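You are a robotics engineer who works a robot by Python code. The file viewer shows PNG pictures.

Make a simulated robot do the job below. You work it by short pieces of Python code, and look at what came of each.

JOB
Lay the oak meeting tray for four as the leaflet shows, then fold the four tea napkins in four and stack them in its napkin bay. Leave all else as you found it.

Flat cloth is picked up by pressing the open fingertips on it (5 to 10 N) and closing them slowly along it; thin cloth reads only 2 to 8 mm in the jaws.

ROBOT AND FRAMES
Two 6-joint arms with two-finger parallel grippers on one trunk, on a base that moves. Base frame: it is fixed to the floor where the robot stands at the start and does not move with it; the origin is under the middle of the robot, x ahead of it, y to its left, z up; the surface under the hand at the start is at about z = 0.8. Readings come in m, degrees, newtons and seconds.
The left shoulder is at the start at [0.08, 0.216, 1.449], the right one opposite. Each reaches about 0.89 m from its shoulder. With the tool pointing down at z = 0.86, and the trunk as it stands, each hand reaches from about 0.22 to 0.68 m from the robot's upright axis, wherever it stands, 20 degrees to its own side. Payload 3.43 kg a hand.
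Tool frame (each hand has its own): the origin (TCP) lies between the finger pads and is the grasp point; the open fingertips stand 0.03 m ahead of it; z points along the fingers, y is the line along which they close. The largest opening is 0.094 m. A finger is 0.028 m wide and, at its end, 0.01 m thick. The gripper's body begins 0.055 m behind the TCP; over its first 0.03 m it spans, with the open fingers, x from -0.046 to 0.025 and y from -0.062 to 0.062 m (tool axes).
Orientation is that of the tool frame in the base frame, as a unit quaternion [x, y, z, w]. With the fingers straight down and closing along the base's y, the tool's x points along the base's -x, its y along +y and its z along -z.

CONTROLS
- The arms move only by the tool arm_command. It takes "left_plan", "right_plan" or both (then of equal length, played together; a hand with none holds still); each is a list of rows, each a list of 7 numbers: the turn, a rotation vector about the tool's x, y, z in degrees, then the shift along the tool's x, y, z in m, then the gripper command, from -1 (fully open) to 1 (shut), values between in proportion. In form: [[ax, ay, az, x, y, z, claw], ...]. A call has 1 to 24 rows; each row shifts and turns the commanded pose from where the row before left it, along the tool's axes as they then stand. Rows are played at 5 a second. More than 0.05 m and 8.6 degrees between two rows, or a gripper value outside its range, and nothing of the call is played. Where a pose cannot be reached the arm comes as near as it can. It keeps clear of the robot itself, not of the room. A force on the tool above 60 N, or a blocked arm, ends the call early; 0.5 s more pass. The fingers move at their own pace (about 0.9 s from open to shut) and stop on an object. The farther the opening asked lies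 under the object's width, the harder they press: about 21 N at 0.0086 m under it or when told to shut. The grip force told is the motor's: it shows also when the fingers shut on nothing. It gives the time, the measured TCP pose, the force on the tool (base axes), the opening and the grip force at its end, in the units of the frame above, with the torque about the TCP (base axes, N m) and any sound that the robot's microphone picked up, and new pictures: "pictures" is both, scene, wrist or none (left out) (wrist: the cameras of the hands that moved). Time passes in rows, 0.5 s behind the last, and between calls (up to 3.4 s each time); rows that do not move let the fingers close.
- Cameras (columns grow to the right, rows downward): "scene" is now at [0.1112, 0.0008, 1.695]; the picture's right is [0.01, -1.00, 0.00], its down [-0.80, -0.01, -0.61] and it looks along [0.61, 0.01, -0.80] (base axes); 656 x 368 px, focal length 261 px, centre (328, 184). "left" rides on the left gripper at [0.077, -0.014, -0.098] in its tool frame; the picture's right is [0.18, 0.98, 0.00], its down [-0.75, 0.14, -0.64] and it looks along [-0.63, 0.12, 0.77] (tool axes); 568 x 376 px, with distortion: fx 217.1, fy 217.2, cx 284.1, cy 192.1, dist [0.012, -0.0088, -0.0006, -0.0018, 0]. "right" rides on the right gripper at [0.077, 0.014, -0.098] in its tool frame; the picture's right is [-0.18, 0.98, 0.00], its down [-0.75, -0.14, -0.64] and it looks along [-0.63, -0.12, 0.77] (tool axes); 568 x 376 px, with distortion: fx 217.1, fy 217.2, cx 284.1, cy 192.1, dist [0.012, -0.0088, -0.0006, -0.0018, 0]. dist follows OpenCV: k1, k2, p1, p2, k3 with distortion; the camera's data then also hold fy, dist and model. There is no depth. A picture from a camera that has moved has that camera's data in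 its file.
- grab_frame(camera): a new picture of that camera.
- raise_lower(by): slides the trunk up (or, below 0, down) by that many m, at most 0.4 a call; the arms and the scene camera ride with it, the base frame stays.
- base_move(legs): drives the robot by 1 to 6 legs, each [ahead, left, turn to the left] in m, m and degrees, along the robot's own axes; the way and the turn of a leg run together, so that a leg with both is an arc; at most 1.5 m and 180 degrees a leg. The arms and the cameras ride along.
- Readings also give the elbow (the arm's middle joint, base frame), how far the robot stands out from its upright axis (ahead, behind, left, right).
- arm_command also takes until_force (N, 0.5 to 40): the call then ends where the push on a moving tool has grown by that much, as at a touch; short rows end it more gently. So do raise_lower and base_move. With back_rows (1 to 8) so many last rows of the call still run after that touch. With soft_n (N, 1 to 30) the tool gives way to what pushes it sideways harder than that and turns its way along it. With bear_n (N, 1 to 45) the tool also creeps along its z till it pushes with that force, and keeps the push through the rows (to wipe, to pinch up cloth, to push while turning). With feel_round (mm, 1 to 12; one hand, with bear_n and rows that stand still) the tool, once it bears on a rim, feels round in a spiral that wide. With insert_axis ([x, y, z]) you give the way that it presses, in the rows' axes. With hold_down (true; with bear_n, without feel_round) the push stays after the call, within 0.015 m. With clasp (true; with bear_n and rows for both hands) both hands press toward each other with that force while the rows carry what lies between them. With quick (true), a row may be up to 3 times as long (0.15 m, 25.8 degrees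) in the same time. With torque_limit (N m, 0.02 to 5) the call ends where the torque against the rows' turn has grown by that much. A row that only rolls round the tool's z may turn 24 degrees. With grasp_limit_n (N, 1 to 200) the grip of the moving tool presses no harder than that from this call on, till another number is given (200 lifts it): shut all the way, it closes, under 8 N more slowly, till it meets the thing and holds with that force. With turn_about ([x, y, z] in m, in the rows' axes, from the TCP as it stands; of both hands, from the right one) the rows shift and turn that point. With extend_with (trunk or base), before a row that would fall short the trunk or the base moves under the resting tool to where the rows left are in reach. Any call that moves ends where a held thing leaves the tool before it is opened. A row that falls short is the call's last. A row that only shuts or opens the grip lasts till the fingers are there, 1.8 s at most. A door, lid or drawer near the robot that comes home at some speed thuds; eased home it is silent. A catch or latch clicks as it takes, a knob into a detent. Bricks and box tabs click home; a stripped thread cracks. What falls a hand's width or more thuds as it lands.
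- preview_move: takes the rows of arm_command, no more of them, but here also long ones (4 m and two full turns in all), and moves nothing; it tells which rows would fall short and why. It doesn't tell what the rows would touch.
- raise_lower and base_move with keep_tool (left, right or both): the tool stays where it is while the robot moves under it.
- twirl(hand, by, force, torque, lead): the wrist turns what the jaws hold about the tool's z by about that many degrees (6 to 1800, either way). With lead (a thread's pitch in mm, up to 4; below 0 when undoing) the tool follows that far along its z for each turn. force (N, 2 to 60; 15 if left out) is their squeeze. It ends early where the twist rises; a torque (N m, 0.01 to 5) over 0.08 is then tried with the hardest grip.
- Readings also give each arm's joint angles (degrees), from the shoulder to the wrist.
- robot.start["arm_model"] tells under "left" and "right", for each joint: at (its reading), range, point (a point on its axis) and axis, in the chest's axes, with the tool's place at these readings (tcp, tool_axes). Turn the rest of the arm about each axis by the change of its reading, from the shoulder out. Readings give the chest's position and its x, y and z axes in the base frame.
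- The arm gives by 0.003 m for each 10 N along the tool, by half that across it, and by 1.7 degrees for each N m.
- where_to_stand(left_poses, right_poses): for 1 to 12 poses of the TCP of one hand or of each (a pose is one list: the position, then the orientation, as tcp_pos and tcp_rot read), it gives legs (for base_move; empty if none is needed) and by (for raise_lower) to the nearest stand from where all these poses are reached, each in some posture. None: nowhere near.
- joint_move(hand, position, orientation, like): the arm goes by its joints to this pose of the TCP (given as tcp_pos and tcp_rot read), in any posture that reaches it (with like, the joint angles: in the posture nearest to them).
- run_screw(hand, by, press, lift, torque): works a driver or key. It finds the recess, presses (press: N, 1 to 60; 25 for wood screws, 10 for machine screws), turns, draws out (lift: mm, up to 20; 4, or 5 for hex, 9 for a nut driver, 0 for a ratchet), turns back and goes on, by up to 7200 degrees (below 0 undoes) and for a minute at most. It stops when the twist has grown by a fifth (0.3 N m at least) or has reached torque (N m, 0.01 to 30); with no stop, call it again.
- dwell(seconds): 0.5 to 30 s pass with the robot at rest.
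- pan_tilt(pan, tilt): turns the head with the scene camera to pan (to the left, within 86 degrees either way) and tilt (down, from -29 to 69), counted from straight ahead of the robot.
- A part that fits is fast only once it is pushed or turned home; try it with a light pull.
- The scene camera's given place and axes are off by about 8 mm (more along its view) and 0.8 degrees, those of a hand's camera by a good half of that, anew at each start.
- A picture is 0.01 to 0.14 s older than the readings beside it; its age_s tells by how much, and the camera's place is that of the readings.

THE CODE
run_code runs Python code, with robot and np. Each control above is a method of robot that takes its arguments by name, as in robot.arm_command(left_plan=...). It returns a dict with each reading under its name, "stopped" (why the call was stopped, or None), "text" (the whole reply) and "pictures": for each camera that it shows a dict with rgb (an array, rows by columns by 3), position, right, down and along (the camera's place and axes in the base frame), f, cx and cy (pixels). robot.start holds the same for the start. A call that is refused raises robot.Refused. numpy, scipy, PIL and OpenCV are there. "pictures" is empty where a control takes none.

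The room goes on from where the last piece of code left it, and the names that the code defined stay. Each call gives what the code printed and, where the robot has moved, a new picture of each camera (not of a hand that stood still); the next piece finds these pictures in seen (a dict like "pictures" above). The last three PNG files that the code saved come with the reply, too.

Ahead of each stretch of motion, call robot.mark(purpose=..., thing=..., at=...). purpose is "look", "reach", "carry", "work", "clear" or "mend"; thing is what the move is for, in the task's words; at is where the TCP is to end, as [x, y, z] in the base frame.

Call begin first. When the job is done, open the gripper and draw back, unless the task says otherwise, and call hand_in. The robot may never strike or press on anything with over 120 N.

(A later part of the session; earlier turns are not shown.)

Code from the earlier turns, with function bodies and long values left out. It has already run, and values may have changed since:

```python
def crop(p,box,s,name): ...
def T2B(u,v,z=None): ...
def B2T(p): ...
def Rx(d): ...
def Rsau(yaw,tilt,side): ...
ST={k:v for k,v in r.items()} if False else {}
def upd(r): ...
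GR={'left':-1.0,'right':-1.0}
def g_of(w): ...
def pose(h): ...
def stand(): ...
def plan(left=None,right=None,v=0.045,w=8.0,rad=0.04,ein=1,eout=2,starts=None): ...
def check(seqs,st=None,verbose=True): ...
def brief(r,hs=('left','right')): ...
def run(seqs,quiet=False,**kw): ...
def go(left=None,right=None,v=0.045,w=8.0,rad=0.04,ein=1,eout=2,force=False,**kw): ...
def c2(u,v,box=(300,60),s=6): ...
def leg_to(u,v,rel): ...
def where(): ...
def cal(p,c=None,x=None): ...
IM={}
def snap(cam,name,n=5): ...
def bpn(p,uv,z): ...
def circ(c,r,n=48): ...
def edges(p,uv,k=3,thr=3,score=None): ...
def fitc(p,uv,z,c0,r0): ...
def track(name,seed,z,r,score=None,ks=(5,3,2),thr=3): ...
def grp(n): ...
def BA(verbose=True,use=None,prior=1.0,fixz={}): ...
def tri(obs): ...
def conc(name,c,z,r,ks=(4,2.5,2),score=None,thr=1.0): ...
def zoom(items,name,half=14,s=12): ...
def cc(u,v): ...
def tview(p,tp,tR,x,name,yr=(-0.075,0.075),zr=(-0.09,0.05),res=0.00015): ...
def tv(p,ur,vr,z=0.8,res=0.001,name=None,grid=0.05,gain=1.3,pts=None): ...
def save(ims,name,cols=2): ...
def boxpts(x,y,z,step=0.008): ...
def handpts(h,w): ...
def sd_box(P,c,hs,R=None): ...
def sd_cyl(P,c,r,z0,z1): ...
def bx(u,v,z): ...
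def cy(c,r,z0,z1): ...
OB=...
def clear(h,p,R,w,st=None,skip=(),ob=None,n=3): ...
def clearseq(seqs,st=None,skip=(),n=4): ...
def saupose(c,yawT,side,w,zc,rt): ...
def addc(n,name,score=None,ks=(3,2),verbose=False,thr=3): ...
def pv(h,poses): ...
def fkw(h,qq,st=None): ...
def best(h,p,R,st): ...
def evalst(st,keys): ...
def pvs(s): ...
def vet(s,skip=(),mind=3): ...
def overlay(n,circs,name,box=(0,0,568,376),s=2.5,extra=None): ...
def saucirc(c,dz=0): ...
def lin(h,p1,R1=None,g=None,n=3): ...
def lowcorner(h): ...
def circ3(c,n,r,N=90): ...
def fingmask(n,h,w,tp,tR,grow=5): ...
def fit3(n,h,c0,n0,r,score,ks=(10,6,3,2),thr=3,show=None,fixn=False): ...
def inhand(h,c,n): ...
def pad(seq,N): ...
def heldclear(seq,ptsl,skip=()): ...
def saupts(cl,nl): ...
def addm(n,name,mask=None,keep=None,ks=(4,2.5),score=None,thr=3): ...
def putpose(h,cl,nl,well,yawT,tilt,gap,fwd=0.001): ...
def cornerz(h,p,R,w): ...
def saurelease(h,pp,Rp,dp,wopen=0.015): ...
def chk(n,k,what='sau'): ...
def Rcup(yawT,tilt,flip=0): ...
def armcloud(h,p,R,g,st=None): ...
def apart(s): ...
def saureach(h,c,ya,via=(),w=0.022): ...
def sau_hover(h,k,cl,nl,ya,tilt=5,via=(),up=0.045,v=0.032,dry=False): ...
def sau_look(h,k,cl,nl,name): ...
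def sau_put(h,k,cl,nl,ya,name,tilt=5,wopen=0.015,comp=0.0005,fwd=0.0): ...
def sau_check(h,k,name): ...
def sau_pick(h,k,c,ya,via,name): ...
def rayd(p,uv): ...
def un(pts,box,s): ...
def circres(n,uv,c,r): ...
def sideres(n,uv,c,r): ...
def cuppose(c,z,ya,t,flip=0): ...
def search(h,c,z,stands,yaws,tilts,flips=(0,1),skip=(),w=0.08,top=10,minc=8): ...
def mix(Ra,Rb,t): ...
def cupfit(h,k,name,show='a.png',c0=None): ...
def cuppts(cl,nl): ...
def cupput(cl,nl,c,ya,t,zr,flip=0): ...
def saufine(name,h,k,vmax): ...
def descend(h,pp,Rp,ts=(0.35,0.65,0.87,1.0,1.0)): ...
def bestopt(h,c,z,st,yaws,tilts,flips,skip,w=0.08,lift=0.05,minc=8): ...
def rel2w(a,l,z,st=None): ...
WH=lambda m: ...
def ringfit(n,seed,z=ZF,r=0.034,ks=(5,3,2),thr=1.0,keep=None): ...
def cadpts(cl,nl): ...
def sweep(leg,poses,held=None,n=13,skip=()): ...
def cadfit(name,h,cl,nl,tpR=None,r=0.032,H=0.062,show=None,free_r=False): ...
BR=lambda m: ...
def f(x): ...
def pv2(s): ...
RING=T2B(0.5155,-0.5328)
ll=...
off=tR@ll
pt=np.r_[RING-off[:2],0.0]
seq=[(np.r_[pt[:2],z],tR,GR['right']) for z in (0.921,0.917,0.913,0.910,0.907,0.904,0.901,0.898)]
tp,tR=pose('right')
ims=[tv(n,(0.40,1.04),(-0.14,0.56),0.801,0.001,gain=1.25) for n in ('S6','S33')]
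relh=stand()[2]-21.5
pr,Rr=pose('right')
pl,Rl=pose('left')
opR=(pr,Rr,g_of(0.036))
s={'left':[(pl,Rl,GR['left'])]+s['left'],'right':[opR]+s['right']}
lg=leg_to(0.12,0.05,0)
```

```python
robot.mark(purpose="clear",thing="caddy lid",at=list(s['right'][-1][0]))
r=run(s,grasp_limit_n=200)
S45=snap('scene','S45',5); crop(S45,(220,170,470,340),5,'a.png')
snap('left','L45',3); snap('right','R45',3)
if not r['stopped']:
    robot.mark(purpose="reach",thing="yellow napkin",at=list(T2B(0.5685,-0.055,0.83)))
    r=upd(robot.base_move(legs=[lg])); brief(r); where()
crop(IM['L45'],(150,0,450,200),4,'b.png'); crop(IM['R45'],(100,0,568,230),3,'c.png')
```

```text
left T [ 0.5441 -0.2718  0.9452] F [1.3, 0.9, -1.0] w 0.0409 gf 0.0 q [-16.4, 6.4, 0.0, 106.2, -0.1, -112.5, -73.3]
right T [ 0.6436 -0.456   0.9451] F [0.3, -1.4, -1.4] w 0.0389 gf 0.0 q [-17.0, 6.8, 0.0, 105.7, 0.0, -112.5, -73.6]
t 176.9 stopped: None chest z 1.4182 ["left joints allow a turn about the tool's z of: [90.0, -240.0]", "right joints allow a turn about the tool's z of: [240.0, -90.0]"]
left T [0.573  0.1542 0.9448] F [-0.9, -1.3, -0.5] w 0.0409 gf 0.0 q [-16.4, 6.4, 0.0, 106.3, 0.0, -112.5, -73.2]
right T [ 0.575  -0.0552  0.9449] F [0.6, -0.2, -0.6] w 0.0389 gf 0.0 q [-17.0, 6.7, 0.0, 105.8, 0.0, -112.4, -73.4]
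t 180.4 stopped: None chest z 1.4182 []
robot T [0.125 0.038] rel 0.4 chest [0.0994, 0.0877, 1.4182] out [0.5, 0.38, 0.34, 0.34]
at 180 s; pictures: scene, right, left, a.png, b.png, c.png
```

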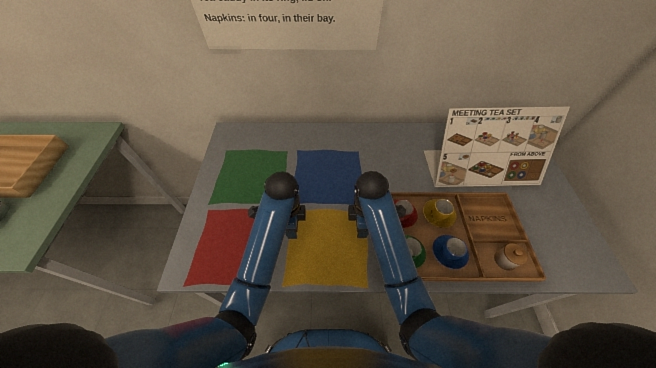

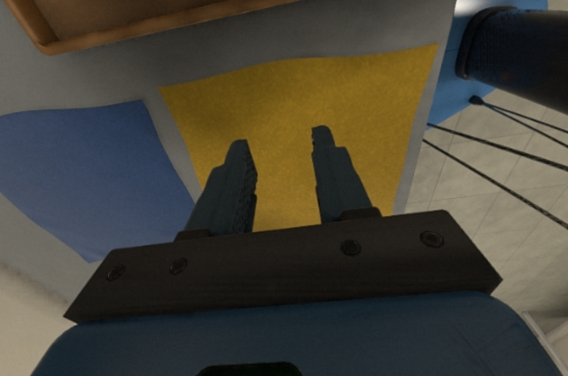

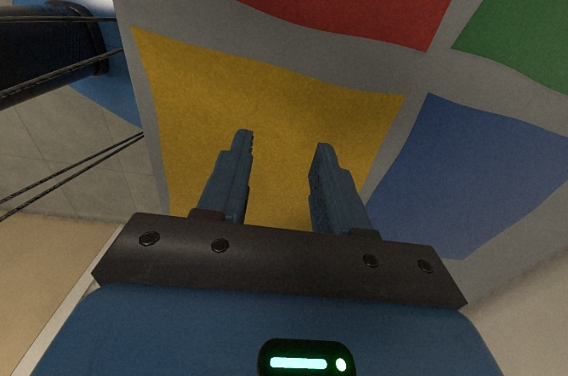

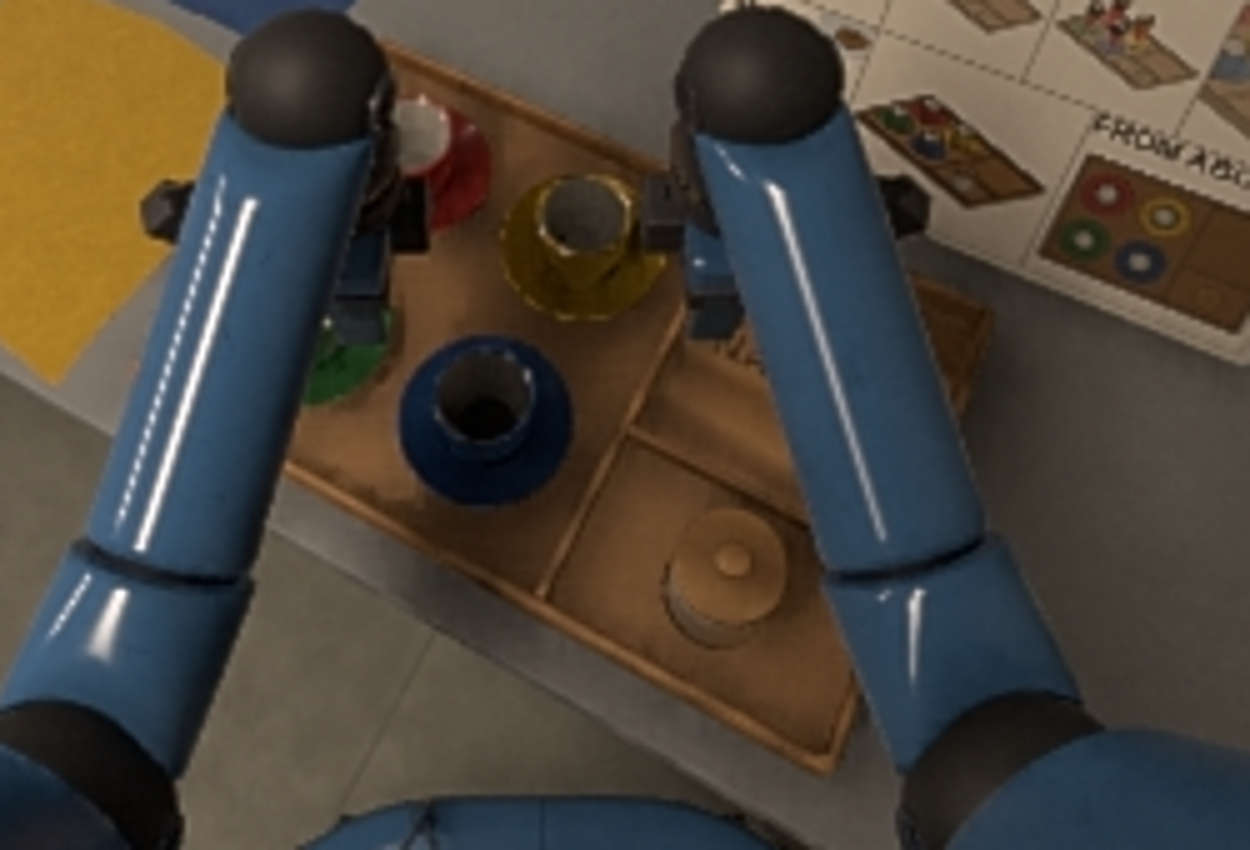

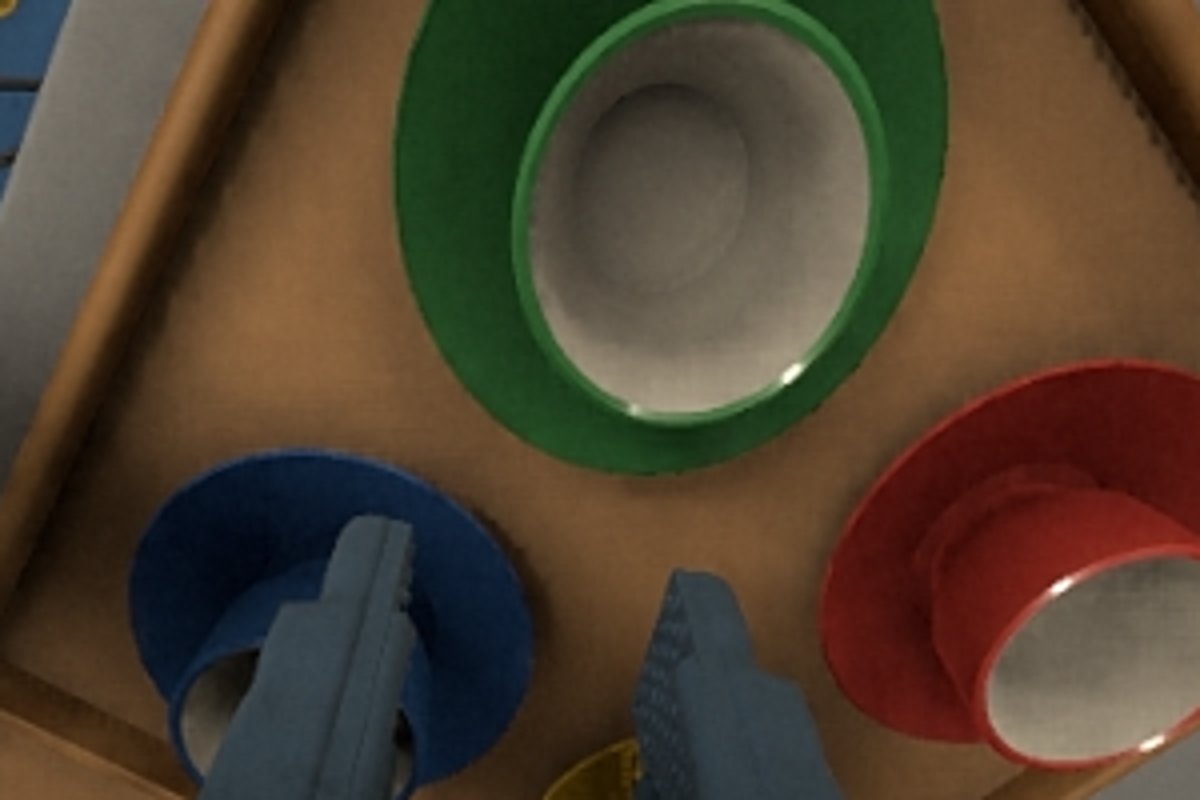

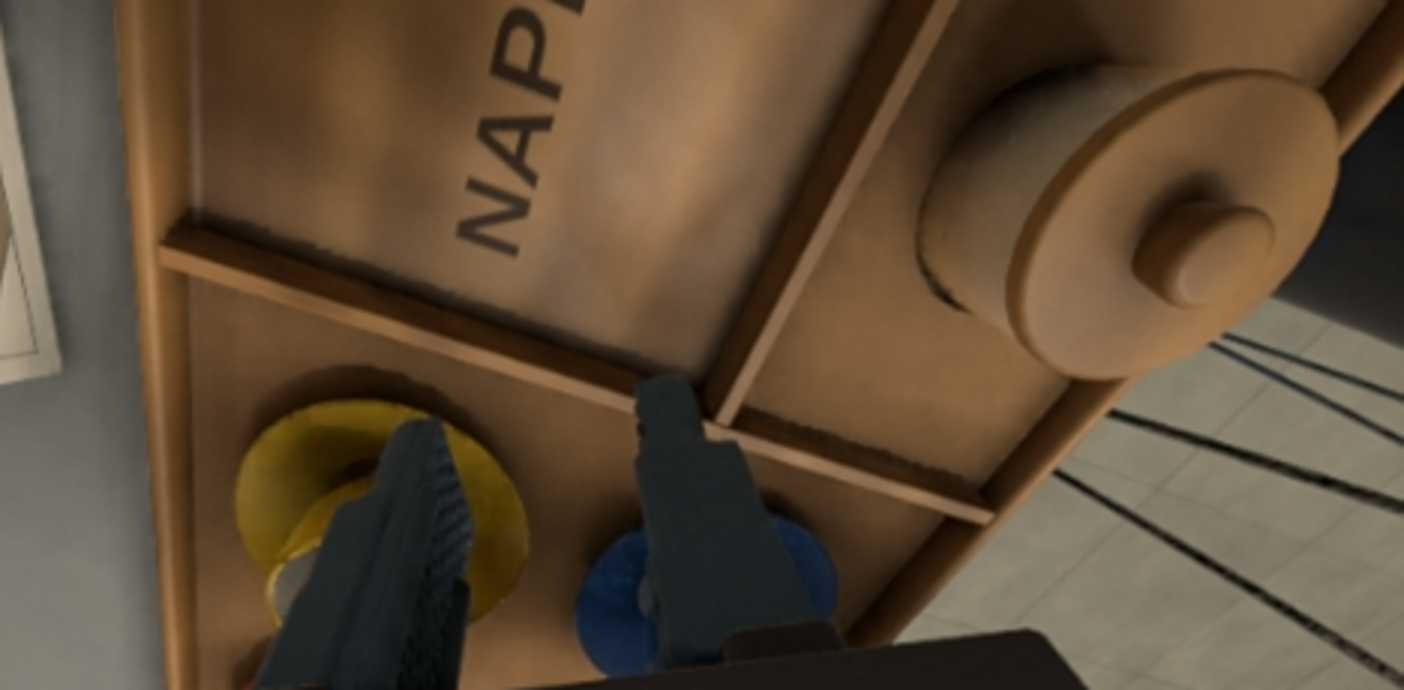

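```python
S46=snap('scene','S46',5); snap('left','L46',3); snap('right','R46',3)
def cmask(im,k):
    m=im.astype(float); r_,g_,b_=m[...,0],m[...,1],m[...,2]; t=m.sum(-1)+1
    if k=='y': return ((g_-b_)/t>0.17)&(g_/(r_+1)>0.66)
    if k=='r': return ((r_-g_)/t>0.2)&(g_/(r_+1)<0.5)&((g_-b_)/t<0.09)
    if k=='g': return (g_-r_)/t>0.045
    if k=='b': return ((b_-r_)/t>0.08)&((b_-g_)/t>0.06)
def edgesu(n,k,ur,vs,z=0.801):
    for v in vs:
        im=tv(n,ur,(v-0.004,v+0.004),z,0.0005,grid=0,gain=1); m=cmask(im,k).mean(1)>0.5; i=np.where(m)[0]
        print(n,'v',v,'u from %.4f to %.4f'%(ur[1]-i.max()*0.0005,ur[1]-i.min()*0.0005),'mid %.4f'%(ur[1]-(i.max()+i.min())*0.00025))
edgesu('L46','y',(0.41,0.72),(0.175,0.155,0.12)); edgesu('R46','y',(0.41,0.72),(-0.07,-0.055,-0.02)); edgesu('S46','y',(0.41,0.72),(0.12,0.05,-0.02))
save([tv(n,(0.40,0.76),(-0.14,0.24),0.801,0.0008) for n in ('L46','S46','R46')],'a.png',3)
```

```text
L46 v 0.175 u from 0.4330 to 0.7020 mid 0.5675
L46 v 0.155 u from 0.4360 to 0.7020 mid 0.5690
L46 v 0.12 u from 0.4390 to 0.7030 mid 0.5710
R46 v -0.07 u from 0.4295 to 0.6995 mid 0.5645
R46 v -0.055 u from 0.4320 to 0.6995 mid 0.5657
R46 v -0.02 u from 0.4365 to 0.7010 mid 0.5687
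S46 v 0.12 u from 0.4410 to 0.7020 mid 0.5715
S46 v 0.05 u from 0.4370 to 0.7070 mid 0.5720
S46 v -0.02 u from 0.4360 to 0.6985 mid 0.5673
at 180 s; pictures: a.png
```

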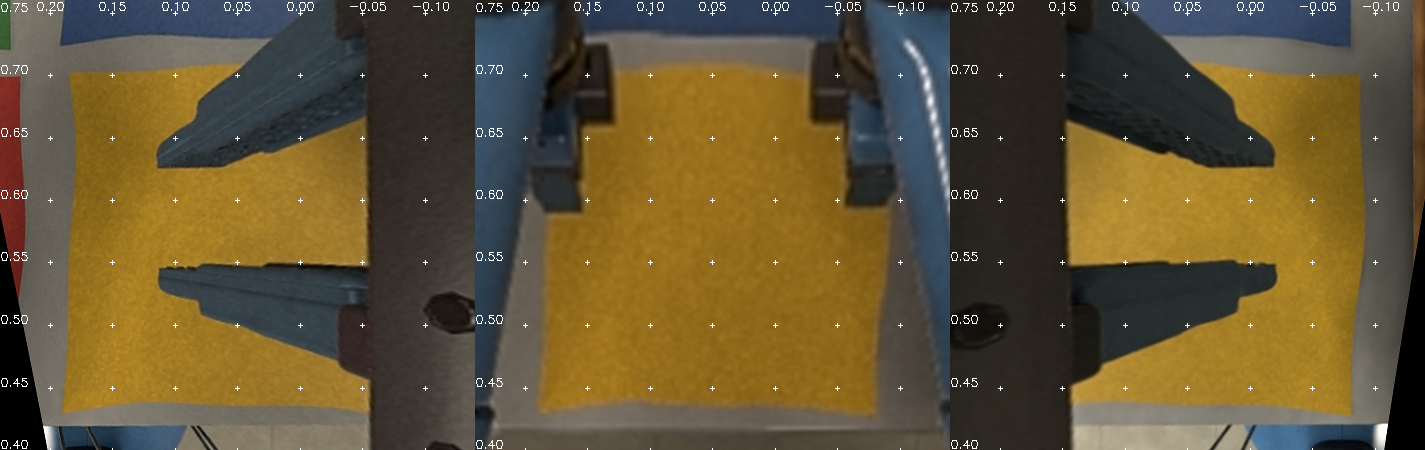

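```python
RLn=Rcup(-90,0); RRn=Rcup(90,0)
pL=T2B(0.569,0.152,0.8325); pR=T2B(0.567,-0.059,0.8325)
s=plan(left=[(pL+[0,0,0.03],RLn),(pL,RLn)],right=[(pR+[0,0,0.03],RRn),(pR,RRn)],v=0.03,ein=1,eout=3); check(s); clearseq(s)
robot.mark(purpose="reach",thing="yellow napkin",at=list(pR))
r=run(s)
def pinch(hs,bear=7,ws=(0.032,0.024,0.016),still=3):
    a={h+'_plan':[[0,0,0,0,0,0,GR[h]]]*still+[[0,0,0,0,0,0,g_of(w)] for w in ws]+[[0,0,0,0,0,0,1]] for h in hs}
    r=upd(robot.arm_command(**a,bear_n=bear))
    for h in hs: GR[h]=1
    brief(r,hs); return r
robot.mark(purpose="work",thing="yellow napkin",at=list(pR))
r=pinch(('left','right'))
snap('left','L47',3); snap('right','R47',3)
save([overlay(n,[],None,(130,30,440,240),3) for n in ('L47','R47')],'a.png')
```

```text
left rows 6 min margin 5.1 at 0 end q [-17.   4.   0.  89.   0. -93. -73.] max dq 5.0 elbow z min 1.06
right rows 6 min margin 5.0 at 0 end q [-17.   3.   0.  89.  -0. -93. -73.] max dq 5.0 elbow z min 1.059
 clear left [(2, 'fing', 'table', 5), (88, 'body', 'table', 5), (116, 'wrist', 'table', 5), (188, 'fore', 'table', 5)]
 clear right [(2, 'fing', 'table', 5), (54, 'body', 'cup_g', 5), (59, 'fing', 'tfloor', 4), (59, 'fing', 'tleft', 3)]
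left T [0.5687 0.1503 0.8325] F [0.5, -0.2, 0.2] w 0.0409 gf 0.0 q [-16.8, 4.1, 0.0, 88.7, 0.0, -92.6, -73.3]
right T [ 0.5669 -0.0607  0.8322] F [0.3, 1.2, -0.7] w 0.0389 gf 0.1 q [-16.9, 3.6, 0.0, 89.2, 0.0, -92.8, -72.7]
t 182.1 stopped: None chest z 1.4182 ["left joints allow a turn about the tool's z of: [90.0, -240.0]", "right joints allow a turn about the tool's z of: [240.0, -100.0]"]
left T [0.5679 0.1499 0.8314] F [0.5, -0.3, 5.8] w 0.0063 gf 2.2 q [-17.0, 4.1, 0.0, 88.3, -0.2, -92.3, -73.6]
right T [ 0.5662 -0.0604  0.8309] F [-1.1, 0.1, 9.7] w 0.0021 gf 20.7 q [-16.9, 3.6, 0.0, 88.8, -0.1, -92.4, -72.5]
t 189.1 stopped: None chest z 1.4183 ["left joints allow a turn about the tool's z of: [90.0, -240.0]", "right joints allow a turn about the tool's z of: [240.0, -100.0]"]
at 189 s; pictures: scene, right, left, a.png
```

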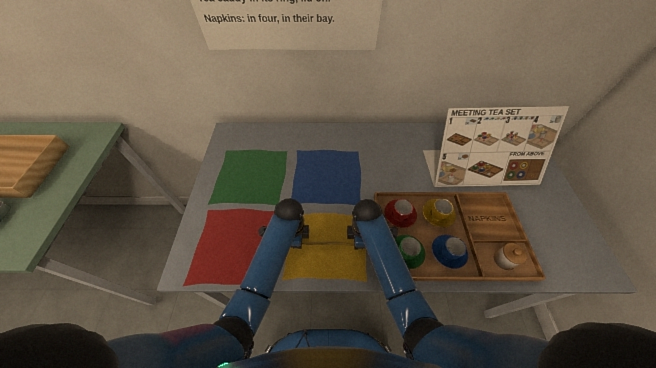

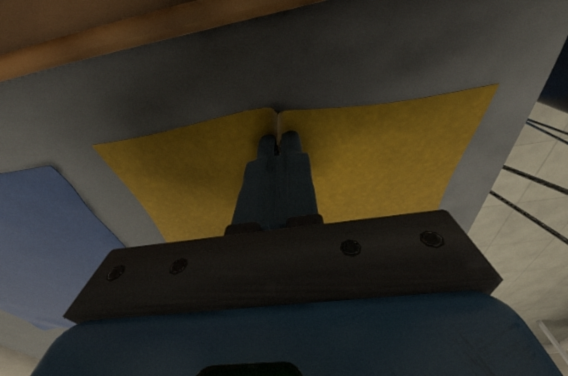

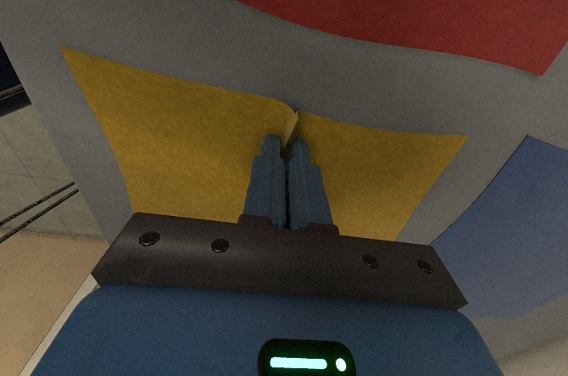

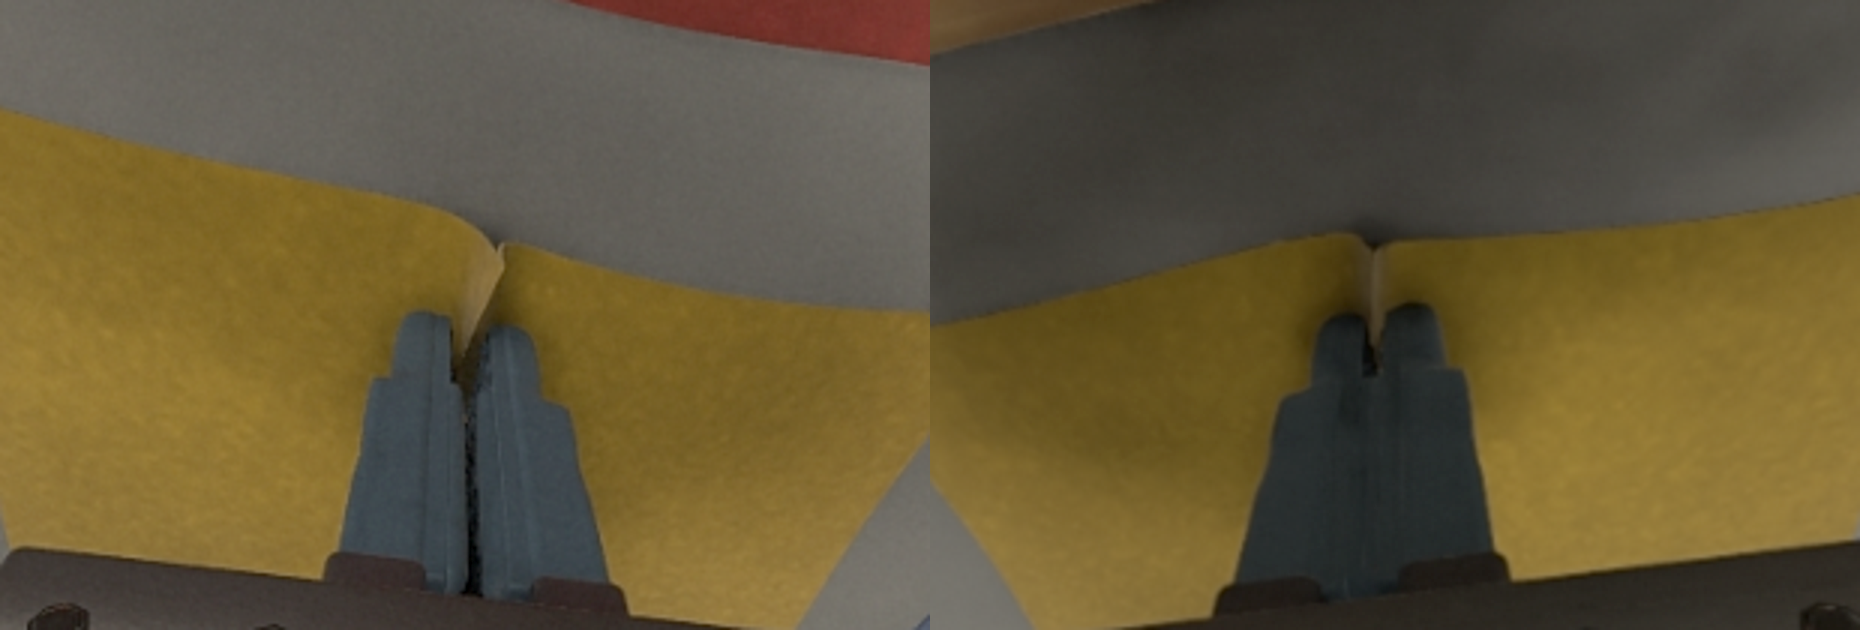

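```python
import inspect
snap('scene','p0',1); snap('left','pl0',1); snap('right','pr0',1)
save([IM['p0']['rgb']],'a.png',1)
save([IM['pl0']['rgb'],IM['pr0']['rgb']],'b.png',2)
print(GR)
print({k:(v if not hasattr(v,'shape') else v.shape) for k,v in ST.items() if k not in('pictures','text')})
```

```text
{'left': 1, 'right': 1}
{'stopped': None, 'time_s': 189.1, 'left_tcp_pos': [0.4735, 0.3476, 0.8314], 'left_tcp_rot': [0.564, 0.826, 0.003, 0.0], 'left_force': [0.5, -0.3, 5.8], 'left_moment': [0.14, 0.16, 0.1], 'left_gripper_width': 0.0063, 'left_finger_force': 2.2, 'left_joint angles': [-17.0, 4.1, 0.0, 88.3, -0.2, -92.3, -73.6], 'left_elbow': [0.156, 0.32, 1.06], 'right_tcp_pos': [0.5489, 0.1513, 0.8309], 'right_tcp_rot': [0.826, -0.564, 0.001, 0.0], 'right_force': [-1.1, 0.1, 9.7], 'right_moment': [-0.43, 0.22, 0.06], 'right_gripper_width': 0.0021, 'right_finger_force': 20.7, 'right_joint angles': [-16.9, 3.6, 0.0, 88.8, -0.1, -92.4, -72.5], 'right_elbow': [0.301, -0.048, 1.059], 'trunk travel left (down, up)': [-0.75, 0.09], 'robot x, y, heading': [0.0977, 0.0864, 22.2], 'stands out': [0.49, 0.38, 0.34, 0.34], 'chest position': [0.0982, 0.084, 1.4183], 'chest axes': [[0.9279, 0.3729, 0.0012], [-0.3729, 0.9279, -0.0001], [-0.0012, -0.0004, 1.0]], 'head pan, tilt': [0.1, 56.1], 'arm_model': {'left': {'at': [11.14, 4.04, 0.0, 107.36, -0.05, -111.36, -11.22], 'range': [[-107.0, 107.0], [-66.0, 124.0], [0.0, 0.0], [2.0, 147.0], [-164.0, 164.0], [-115.0, 115.0], [-172.0, 172.0]], 'point': [[0.0797, 0.2156, 0.1021], [0.0797, 0.2156, 0.0002], [0.0872, 0.2171, -0.1082], [0.141, 0.2277, -0.3587], [0.2471, 0.2485, -0.3561], [0.4443, 0.2874, -0.2773], [0.4444, 0.2874, -0.3473]], 'axis': [[-0.0002, 0.0, 1.0], [0.1931, -0.9812, 0.0], [0.0, 0.0, 0.0], [0.1931, -0.9812, 0.0], [-0.9135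, -0.1798, -0.3649], [0.1935, -0.9811, -0.0008], [-0.0006, -0.0009, 1.0]], 'slides': [False, False, False, False, False, False, False], 'tcp': [0.4445, 0.2876, -0.4823], 'tool_axes': [[-1.0, 0.0011, -0.0006], [0.0011, 1.0, 0.0009], [0.0006, 0.0009, -1.0]]}, 'right': {'at': [-2.67, 23.79, 0.0, 89.4, -0.01, -113.21, 2.78], 'range': [[-107.0, 107.0], [-66.0, 124.0], [0.0, 0.0], [2.0, 147.0], [-164.0, 164.0], [-115.0, 115.0], [-172.0, 172.0]], 'point': [[0.0797, -0.2157, 0.1021], [0.0797, -0.2157, 0.0002], [0.1235, -0.2136, -0.0993], [0.2596, -0.2073, -0.3165], [0.3675, -0.2022, -0.3104], [0.5657, -0.193, -0.2254], [0.5657, -0.193, -0.2954]], 'axis': [[0.0002, 0.0, -1.0], [0.0466, -0.9989, 0.0], [0.0, 0.0, 0.0], [0.0466, -0.9989, 0.0], [0.9181, 0.0429, 0.394], [0.0466, -0.9989, 0.0001], [-0.0001, -0.0001, -1.0]], 'slides': [False, False, False, False, False, False, False], 'tcp': [0.5657, -0.193, -0.4304], 'tool_axes': [[-1.0, 0.0019, 0.0001], [0.0019, 1.0, -0.0001], [-0.0001, -0.0001, -1.0]]}}, "left joints allow a turn about the tool's z of": [90.0, -240.0], "right joints allow a turn about the tool's z of": [240.0, -100.0], 'stopped in row 6 (right hand)': "the force on the tool changed by as much as was asked; the commanded pose now lies on the row's line, as far along as the tool got", 'left_mean force': [0.1, -0.49, 6.67], 'right_mean force': [0.34, 1.02, 6.77], 'stopped in row 5 (left hand)': 'the held thing left the tool; the commanded pose is now the measured one', 'cut short': 'leg 1', 'stopped in row 7 (left hand)': "the force on the tool changed by as much as was asked; the commanded pose now lies on the row's line, as far along as the tool got", 'stopped in row 8 (right hand)': "the force on the tool changed by as much as was asked; the commanded pose now lies on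 the row's line, as far along as the tool got"}
at 189 s; pictures: a.png, b.png
```

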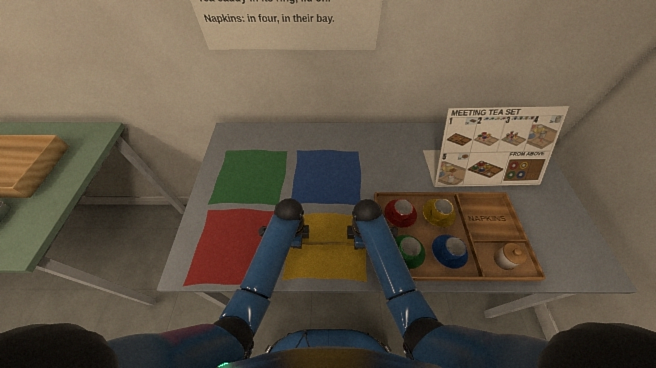

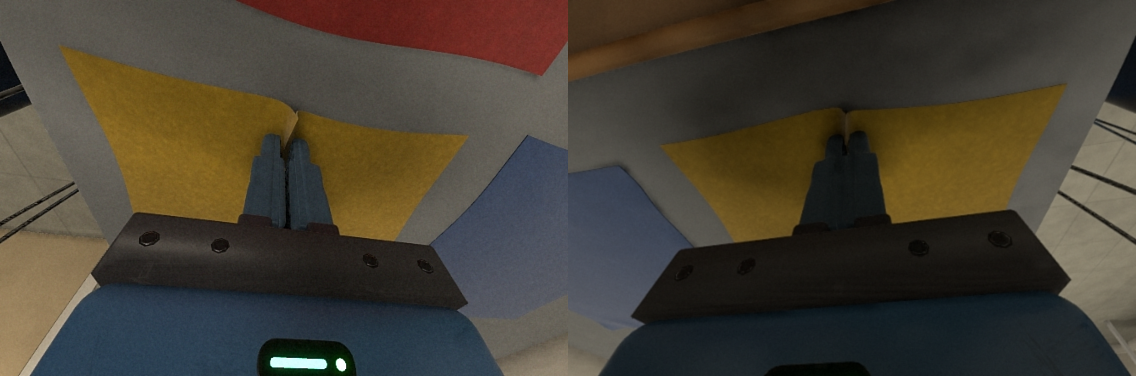

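```python
crop(IM['pl0'],(200,70,380,230),4,'a.png'); crop(IM['pr0'],(200,70,380,230),4,'b.png')
```

```text
at 189 s; pictures: a.png, b.png
```

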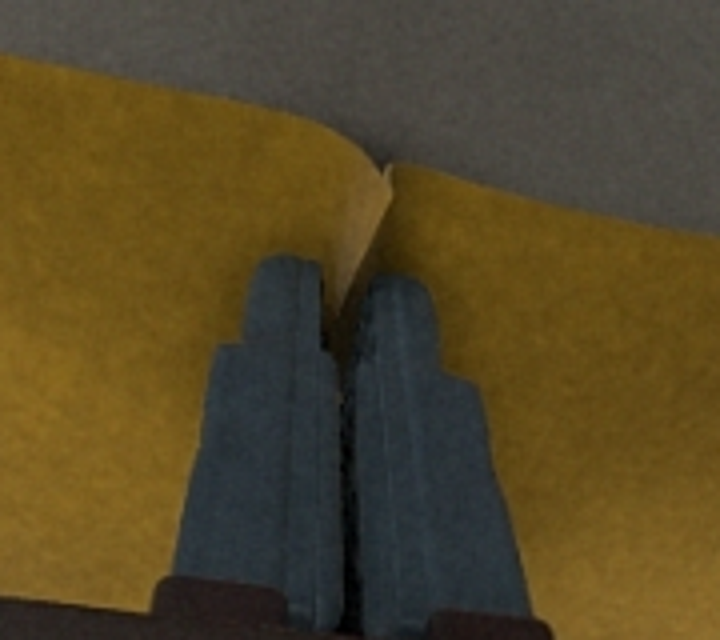

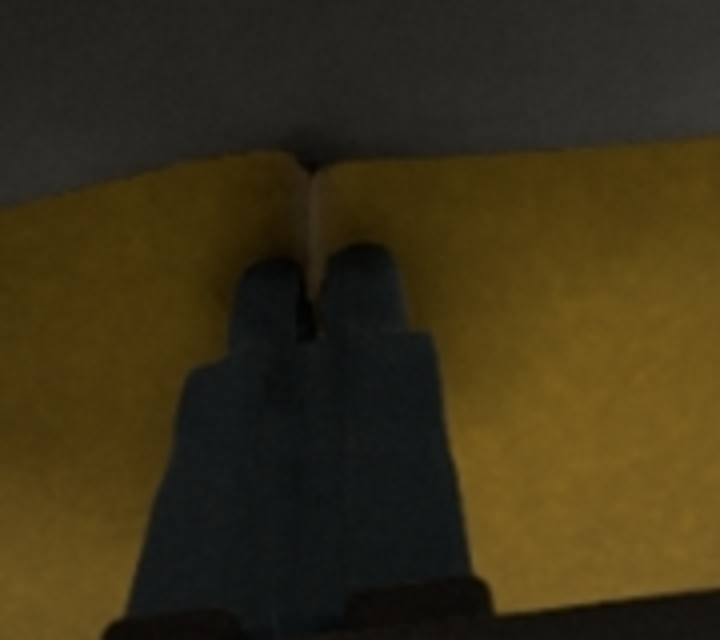

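```python
r=upd(robot.arm_command(left_plan=[[0,0,0,0,0,0,1]])); brief(r)
```

```text
left T [0.5679 0.1499 0.8314] F [0.5, -0.2, 6.1] w 0.0063 gf 2.6 q [-17.0, 4.1, 0.0, 88.3, -0.2, -92.3, -73.6]
right T [ 0.5661 -0.0605  0.8309] F [-1.0, 0.3, 9.8] w 0.0021 gf 21.0 q [-16.9, 3.6, 0.0, 88.8, -0.1, -92.4, -72.5]
t 189.3 stopped: None chest z 1.4183 ["left joints allow a turn about the tool's z of: [90.0, -240.0]"]
at 189 s; pictures: scene
```

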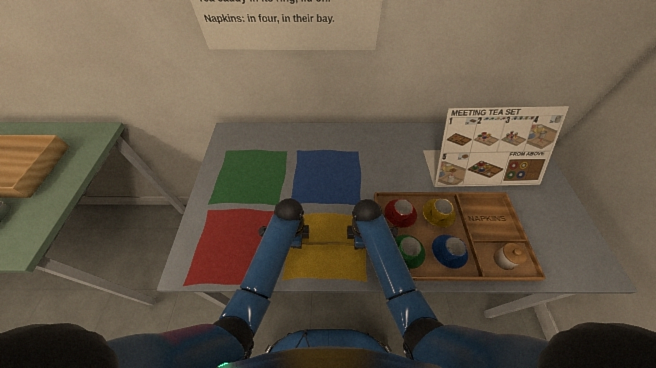

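```python
r=upd(robot.arm_command(left_plan=[[0,0,0,0,0,0,1]]*3,grasp_limit_n=20)); brief(r)
```

```text
left T [0.5679 0.1499 0.8314] F [0.6, -0.4, 6.1] w 0.0063 gf 2.3 q [-17.0, 4.1, 0.0, 88.3, -0.2, -92.3, -73.6]
right T [ 0.5661 -0.0605  0.8309] F [-1.0, 0.2, 9.6] w 0.0021 gf 20.6 q [-16.9, 3.6, 0.0, 88.8, -0.1, -92.4, -72.5]
t 190.0 stopped: None chest z 1.4182 ["left joints allow a turn about the tool's z of: [90.0, -240.0]"]
at 190 s; pictures: scene
```

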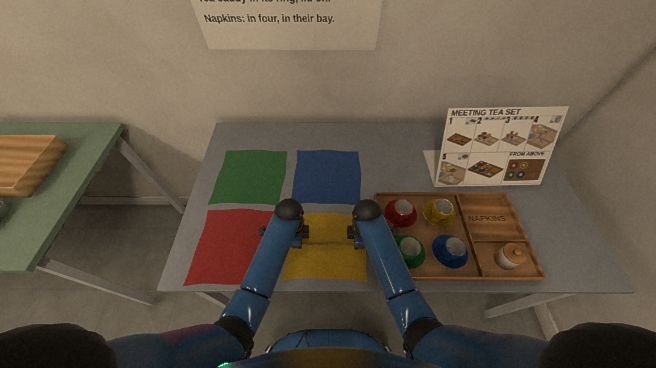

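```python
robot.mark(purpose='mend',thing='yellow napkin',at=[float(x) for x in pose('left')[0]])
r=upd(robot.arm_command(left_plan=[[0,0,0,0,0,0,g_of(0.02)],[0,0,0,0,0,0,1]],grasp_limit_n=200)); brief(r)
```

```text
left T [0.5679 0.1503 0.8314] F [1.3, -0.8, -0.1] w 0.0021 gf 3.7 q [-17.0, 4.0, 0.0, 88.5, -0.3, -92.3, -73.6]
right T [ 0.5664 -0.0604  0.8309] F [-1.1, 0.3, 10.0] w 0.0021 gf 21.2 q [-16.9, 3.6, 0.0, 88.8, -0.1, -92.4, -72.5]
t 196.6 stopped: None chest z 1.4182 ["left joints allow a turn about the tool's z of: [90.0, -240.0]"]
at 197 s; pictures: scene, left
```

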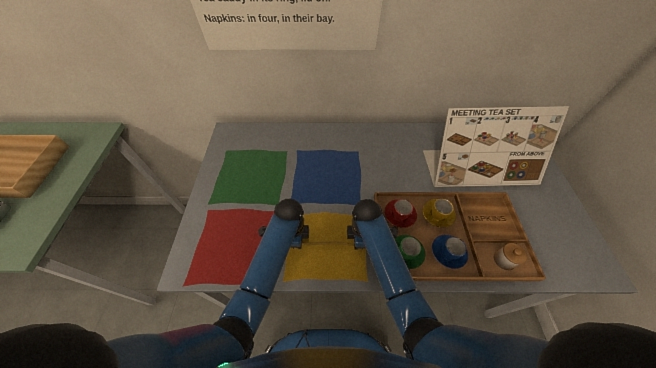

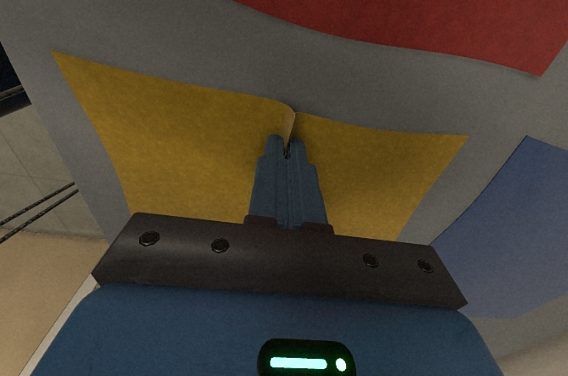

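```python
r=upd(robot.dwell(seconds=0.5)); brief(r)
snap('scene','p1',5); snap('left','pl1',5); snap('right','pr1',5)
a=tv('pl0',(0.40,0.74),(0.05,0.25),0.801,0.0005); b=tv('pl1',(0.40,0.74),(0.05,0.25),0.801,0.0005); c=tv('pr1',(0.40,0.74),(-0.15,0.05),0.801,0.0005)
save([a,b,c],'a.png',3)
crop(IM['pl1'],(200,70,380,230),4,'b.png')
tv('p1',(0.40,0.74),(-0.15,0.25),0.801,0.0006,name='c.png');
```

```text
left T [0.5679 0.1503 0.8314] F [1.4, -0.9, -0.2] w 0.0021 gf 3.2 q [-17.0, 4.0, 0.0, 88.5, -0.3, -92.3, -73.6]
right T [ 0.5664 -0.0604  0.8309] F [-1.1, 0.2, 9.9] w 0.0021 gf 20.7 q [-16.9, 3.6, 0.0, 88.8, -0.1, -92.4, -72.5]
t 197.1 stopped: None chest z 1.4182 []
at 197 s; pictures: scene, a.png, b.png, c.png
```

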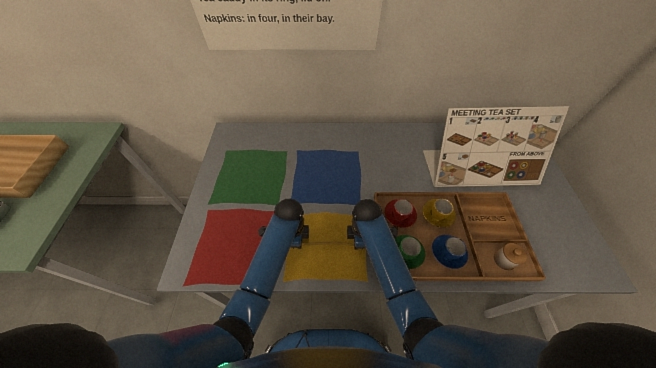

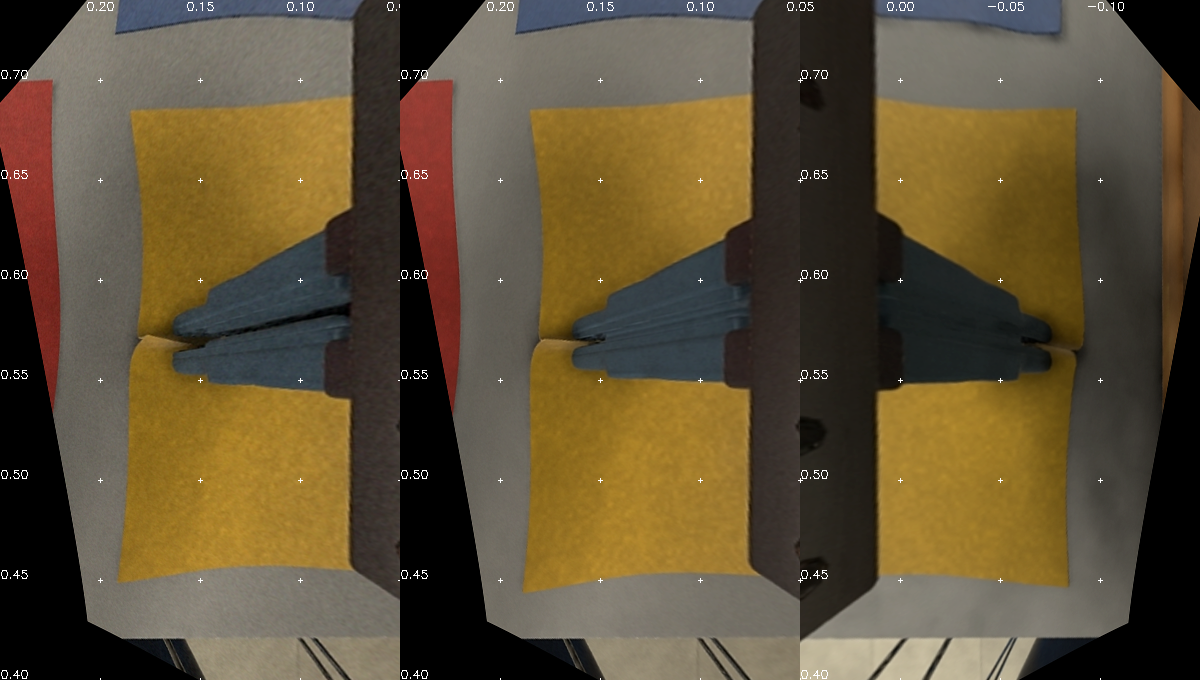

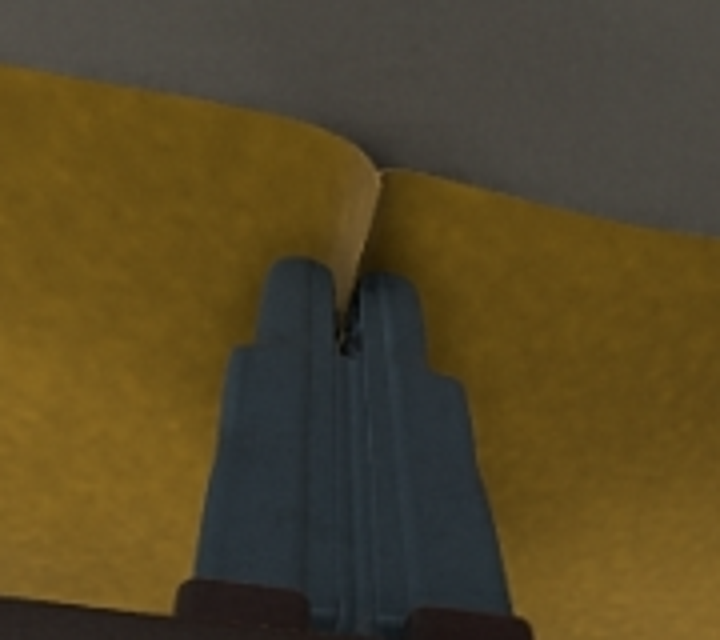

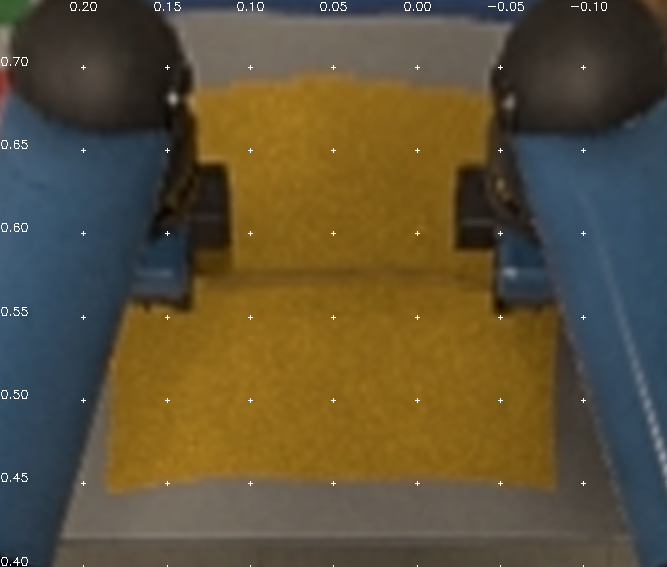

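```python
def Rn(h,tilt): # closing along u, camera outward, fingers tilted forward by tilt
    return Rsau(21.5,tilt,1 if h=='left' else -1)
print(np.abs(Rn('left',0)-RLn).max(),np.abs(Rn('right',0)-RRn).max())
VH={'left':0.150,'right':-0.060}
s={h:lin(h,T2B(0.572,VH[h],0.862),None,None,4) if False else None for h in VH}
s=plan(**{h:[(T2B(0.574,VH[h],0.862),Rn(h,2),1)] for h in VH},v=0.012,ein=1,eout=1)
print(len(s['left'])); check(s)
robot.mark(purpose='work',thing='yellow napkin',at=[float(x) for x in T2B(0.66,0.15,0.965)])
r=run(s)
```

```text
1.1102230246251565e-16 5.551115123125783e-17
4
left rows 4 min margin 19.0 at 3 end q [-17.   4.   0.  94.  -1. -96. -74.] max dq 2.0 elbow z min 1.06
right rows 4 min margin 18.9 at 3 end q [-17.   4.   0.  95.  -1. -96. -73.] max dq 2.0 elbow z min 1.059
left T [0.5752 0.1502 0.8587] F [-0.7, -1.6, -1.8] w 0.0021 gf 4.1 q [-16.9, 4.1, 0.0, 93.4, -0.6, -95.9, -73.7]
right T [ 0.5741 -0.0603  0.858 ] F [-1.5, -0.3, -2.7] w 0.0021 gf 20.7 q [-16.9, 3.5, 0.0, 93.9, -0.5, -95.6, -73.0]
t 198.2 stopped: None chest z 1.4182 ["left joints allow a turn about the tool's z of: [90.0, -240.0]", "right joints allow a turn about the tool's z of: [240.0, -100.0]"]
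at 198 s; pictures: scene, right, left
```

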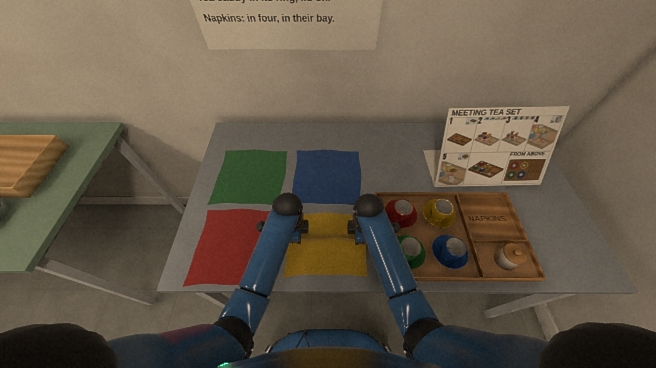

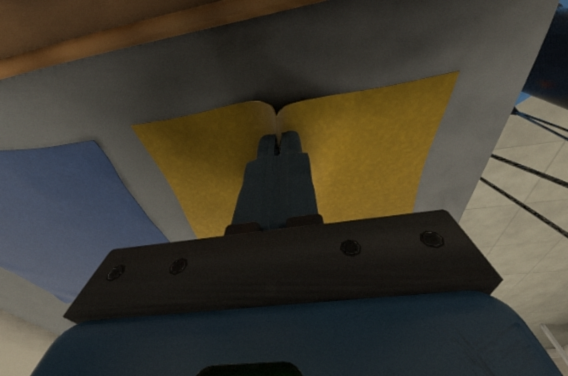

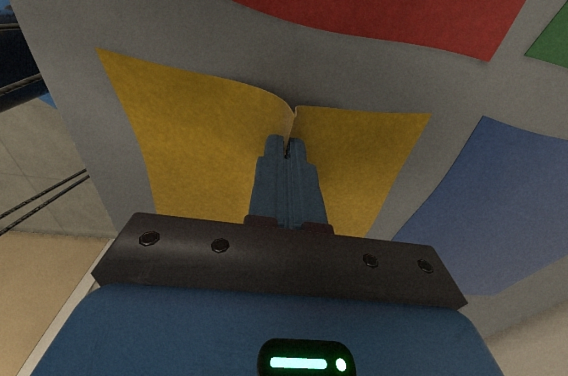

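```python
s=plan(**{h:[(T2B(0.605,VH[h],0.935),Rn(h,9),1),(T2B(0.652,VH[h],0.966),Rn(h,14),1)] for h in VH},v=0.022,ein=1,eout=2)
print(len(s['left'])); ok=check(s); pv2(s)
if ok: r=run(s)
snap('scene','p2',3); snap('left','pl2',3); snap('right','pr2',3)
crop(IM['p2'],(250,150,410,300),5,'a.png'); save([IM['pl2']['rgb'],IM['pr2']['rgb']],'b.png')
```

```text
8
left rows 8 min margin 14.0 at 4 end q [ -16.   12.    0.  102.   -4. -100.  -76.] max dq 3.0 elbow z min 1.06
right rows 8 min margin 13.8 at 4 end q [ -15.   11.    0.  103.   -4. -100.  -75.] max dq 3.0 elbow z min 1.059
 preview every row is in reach
left T [0.6516 0.1512 0.9666] F [1.4, -1.3, -1.2] w 0.0021 gf 3.9 q [-15.3, 11.3, 0.0, 102.7, -3.4, -100.1, -75.9]
right T [ 0.6519 -0.0599  0.9663] F [-1.9, -1.4, -2.5] w 0.0021 gf 21.2 q [-15.5, 11.3, 0.0, 102.6, -3.9, -100.5, -75.0]
t 200.2 stopped: None chest z 1.4182 ["left joints allow a turn about the tool's z of: [90.0, -240.0]", "right joints allow a turn about the tool's z of: [240.0, -90.0]"]
at 201 s; pictures: scene, right, left, a.png, b.png
```

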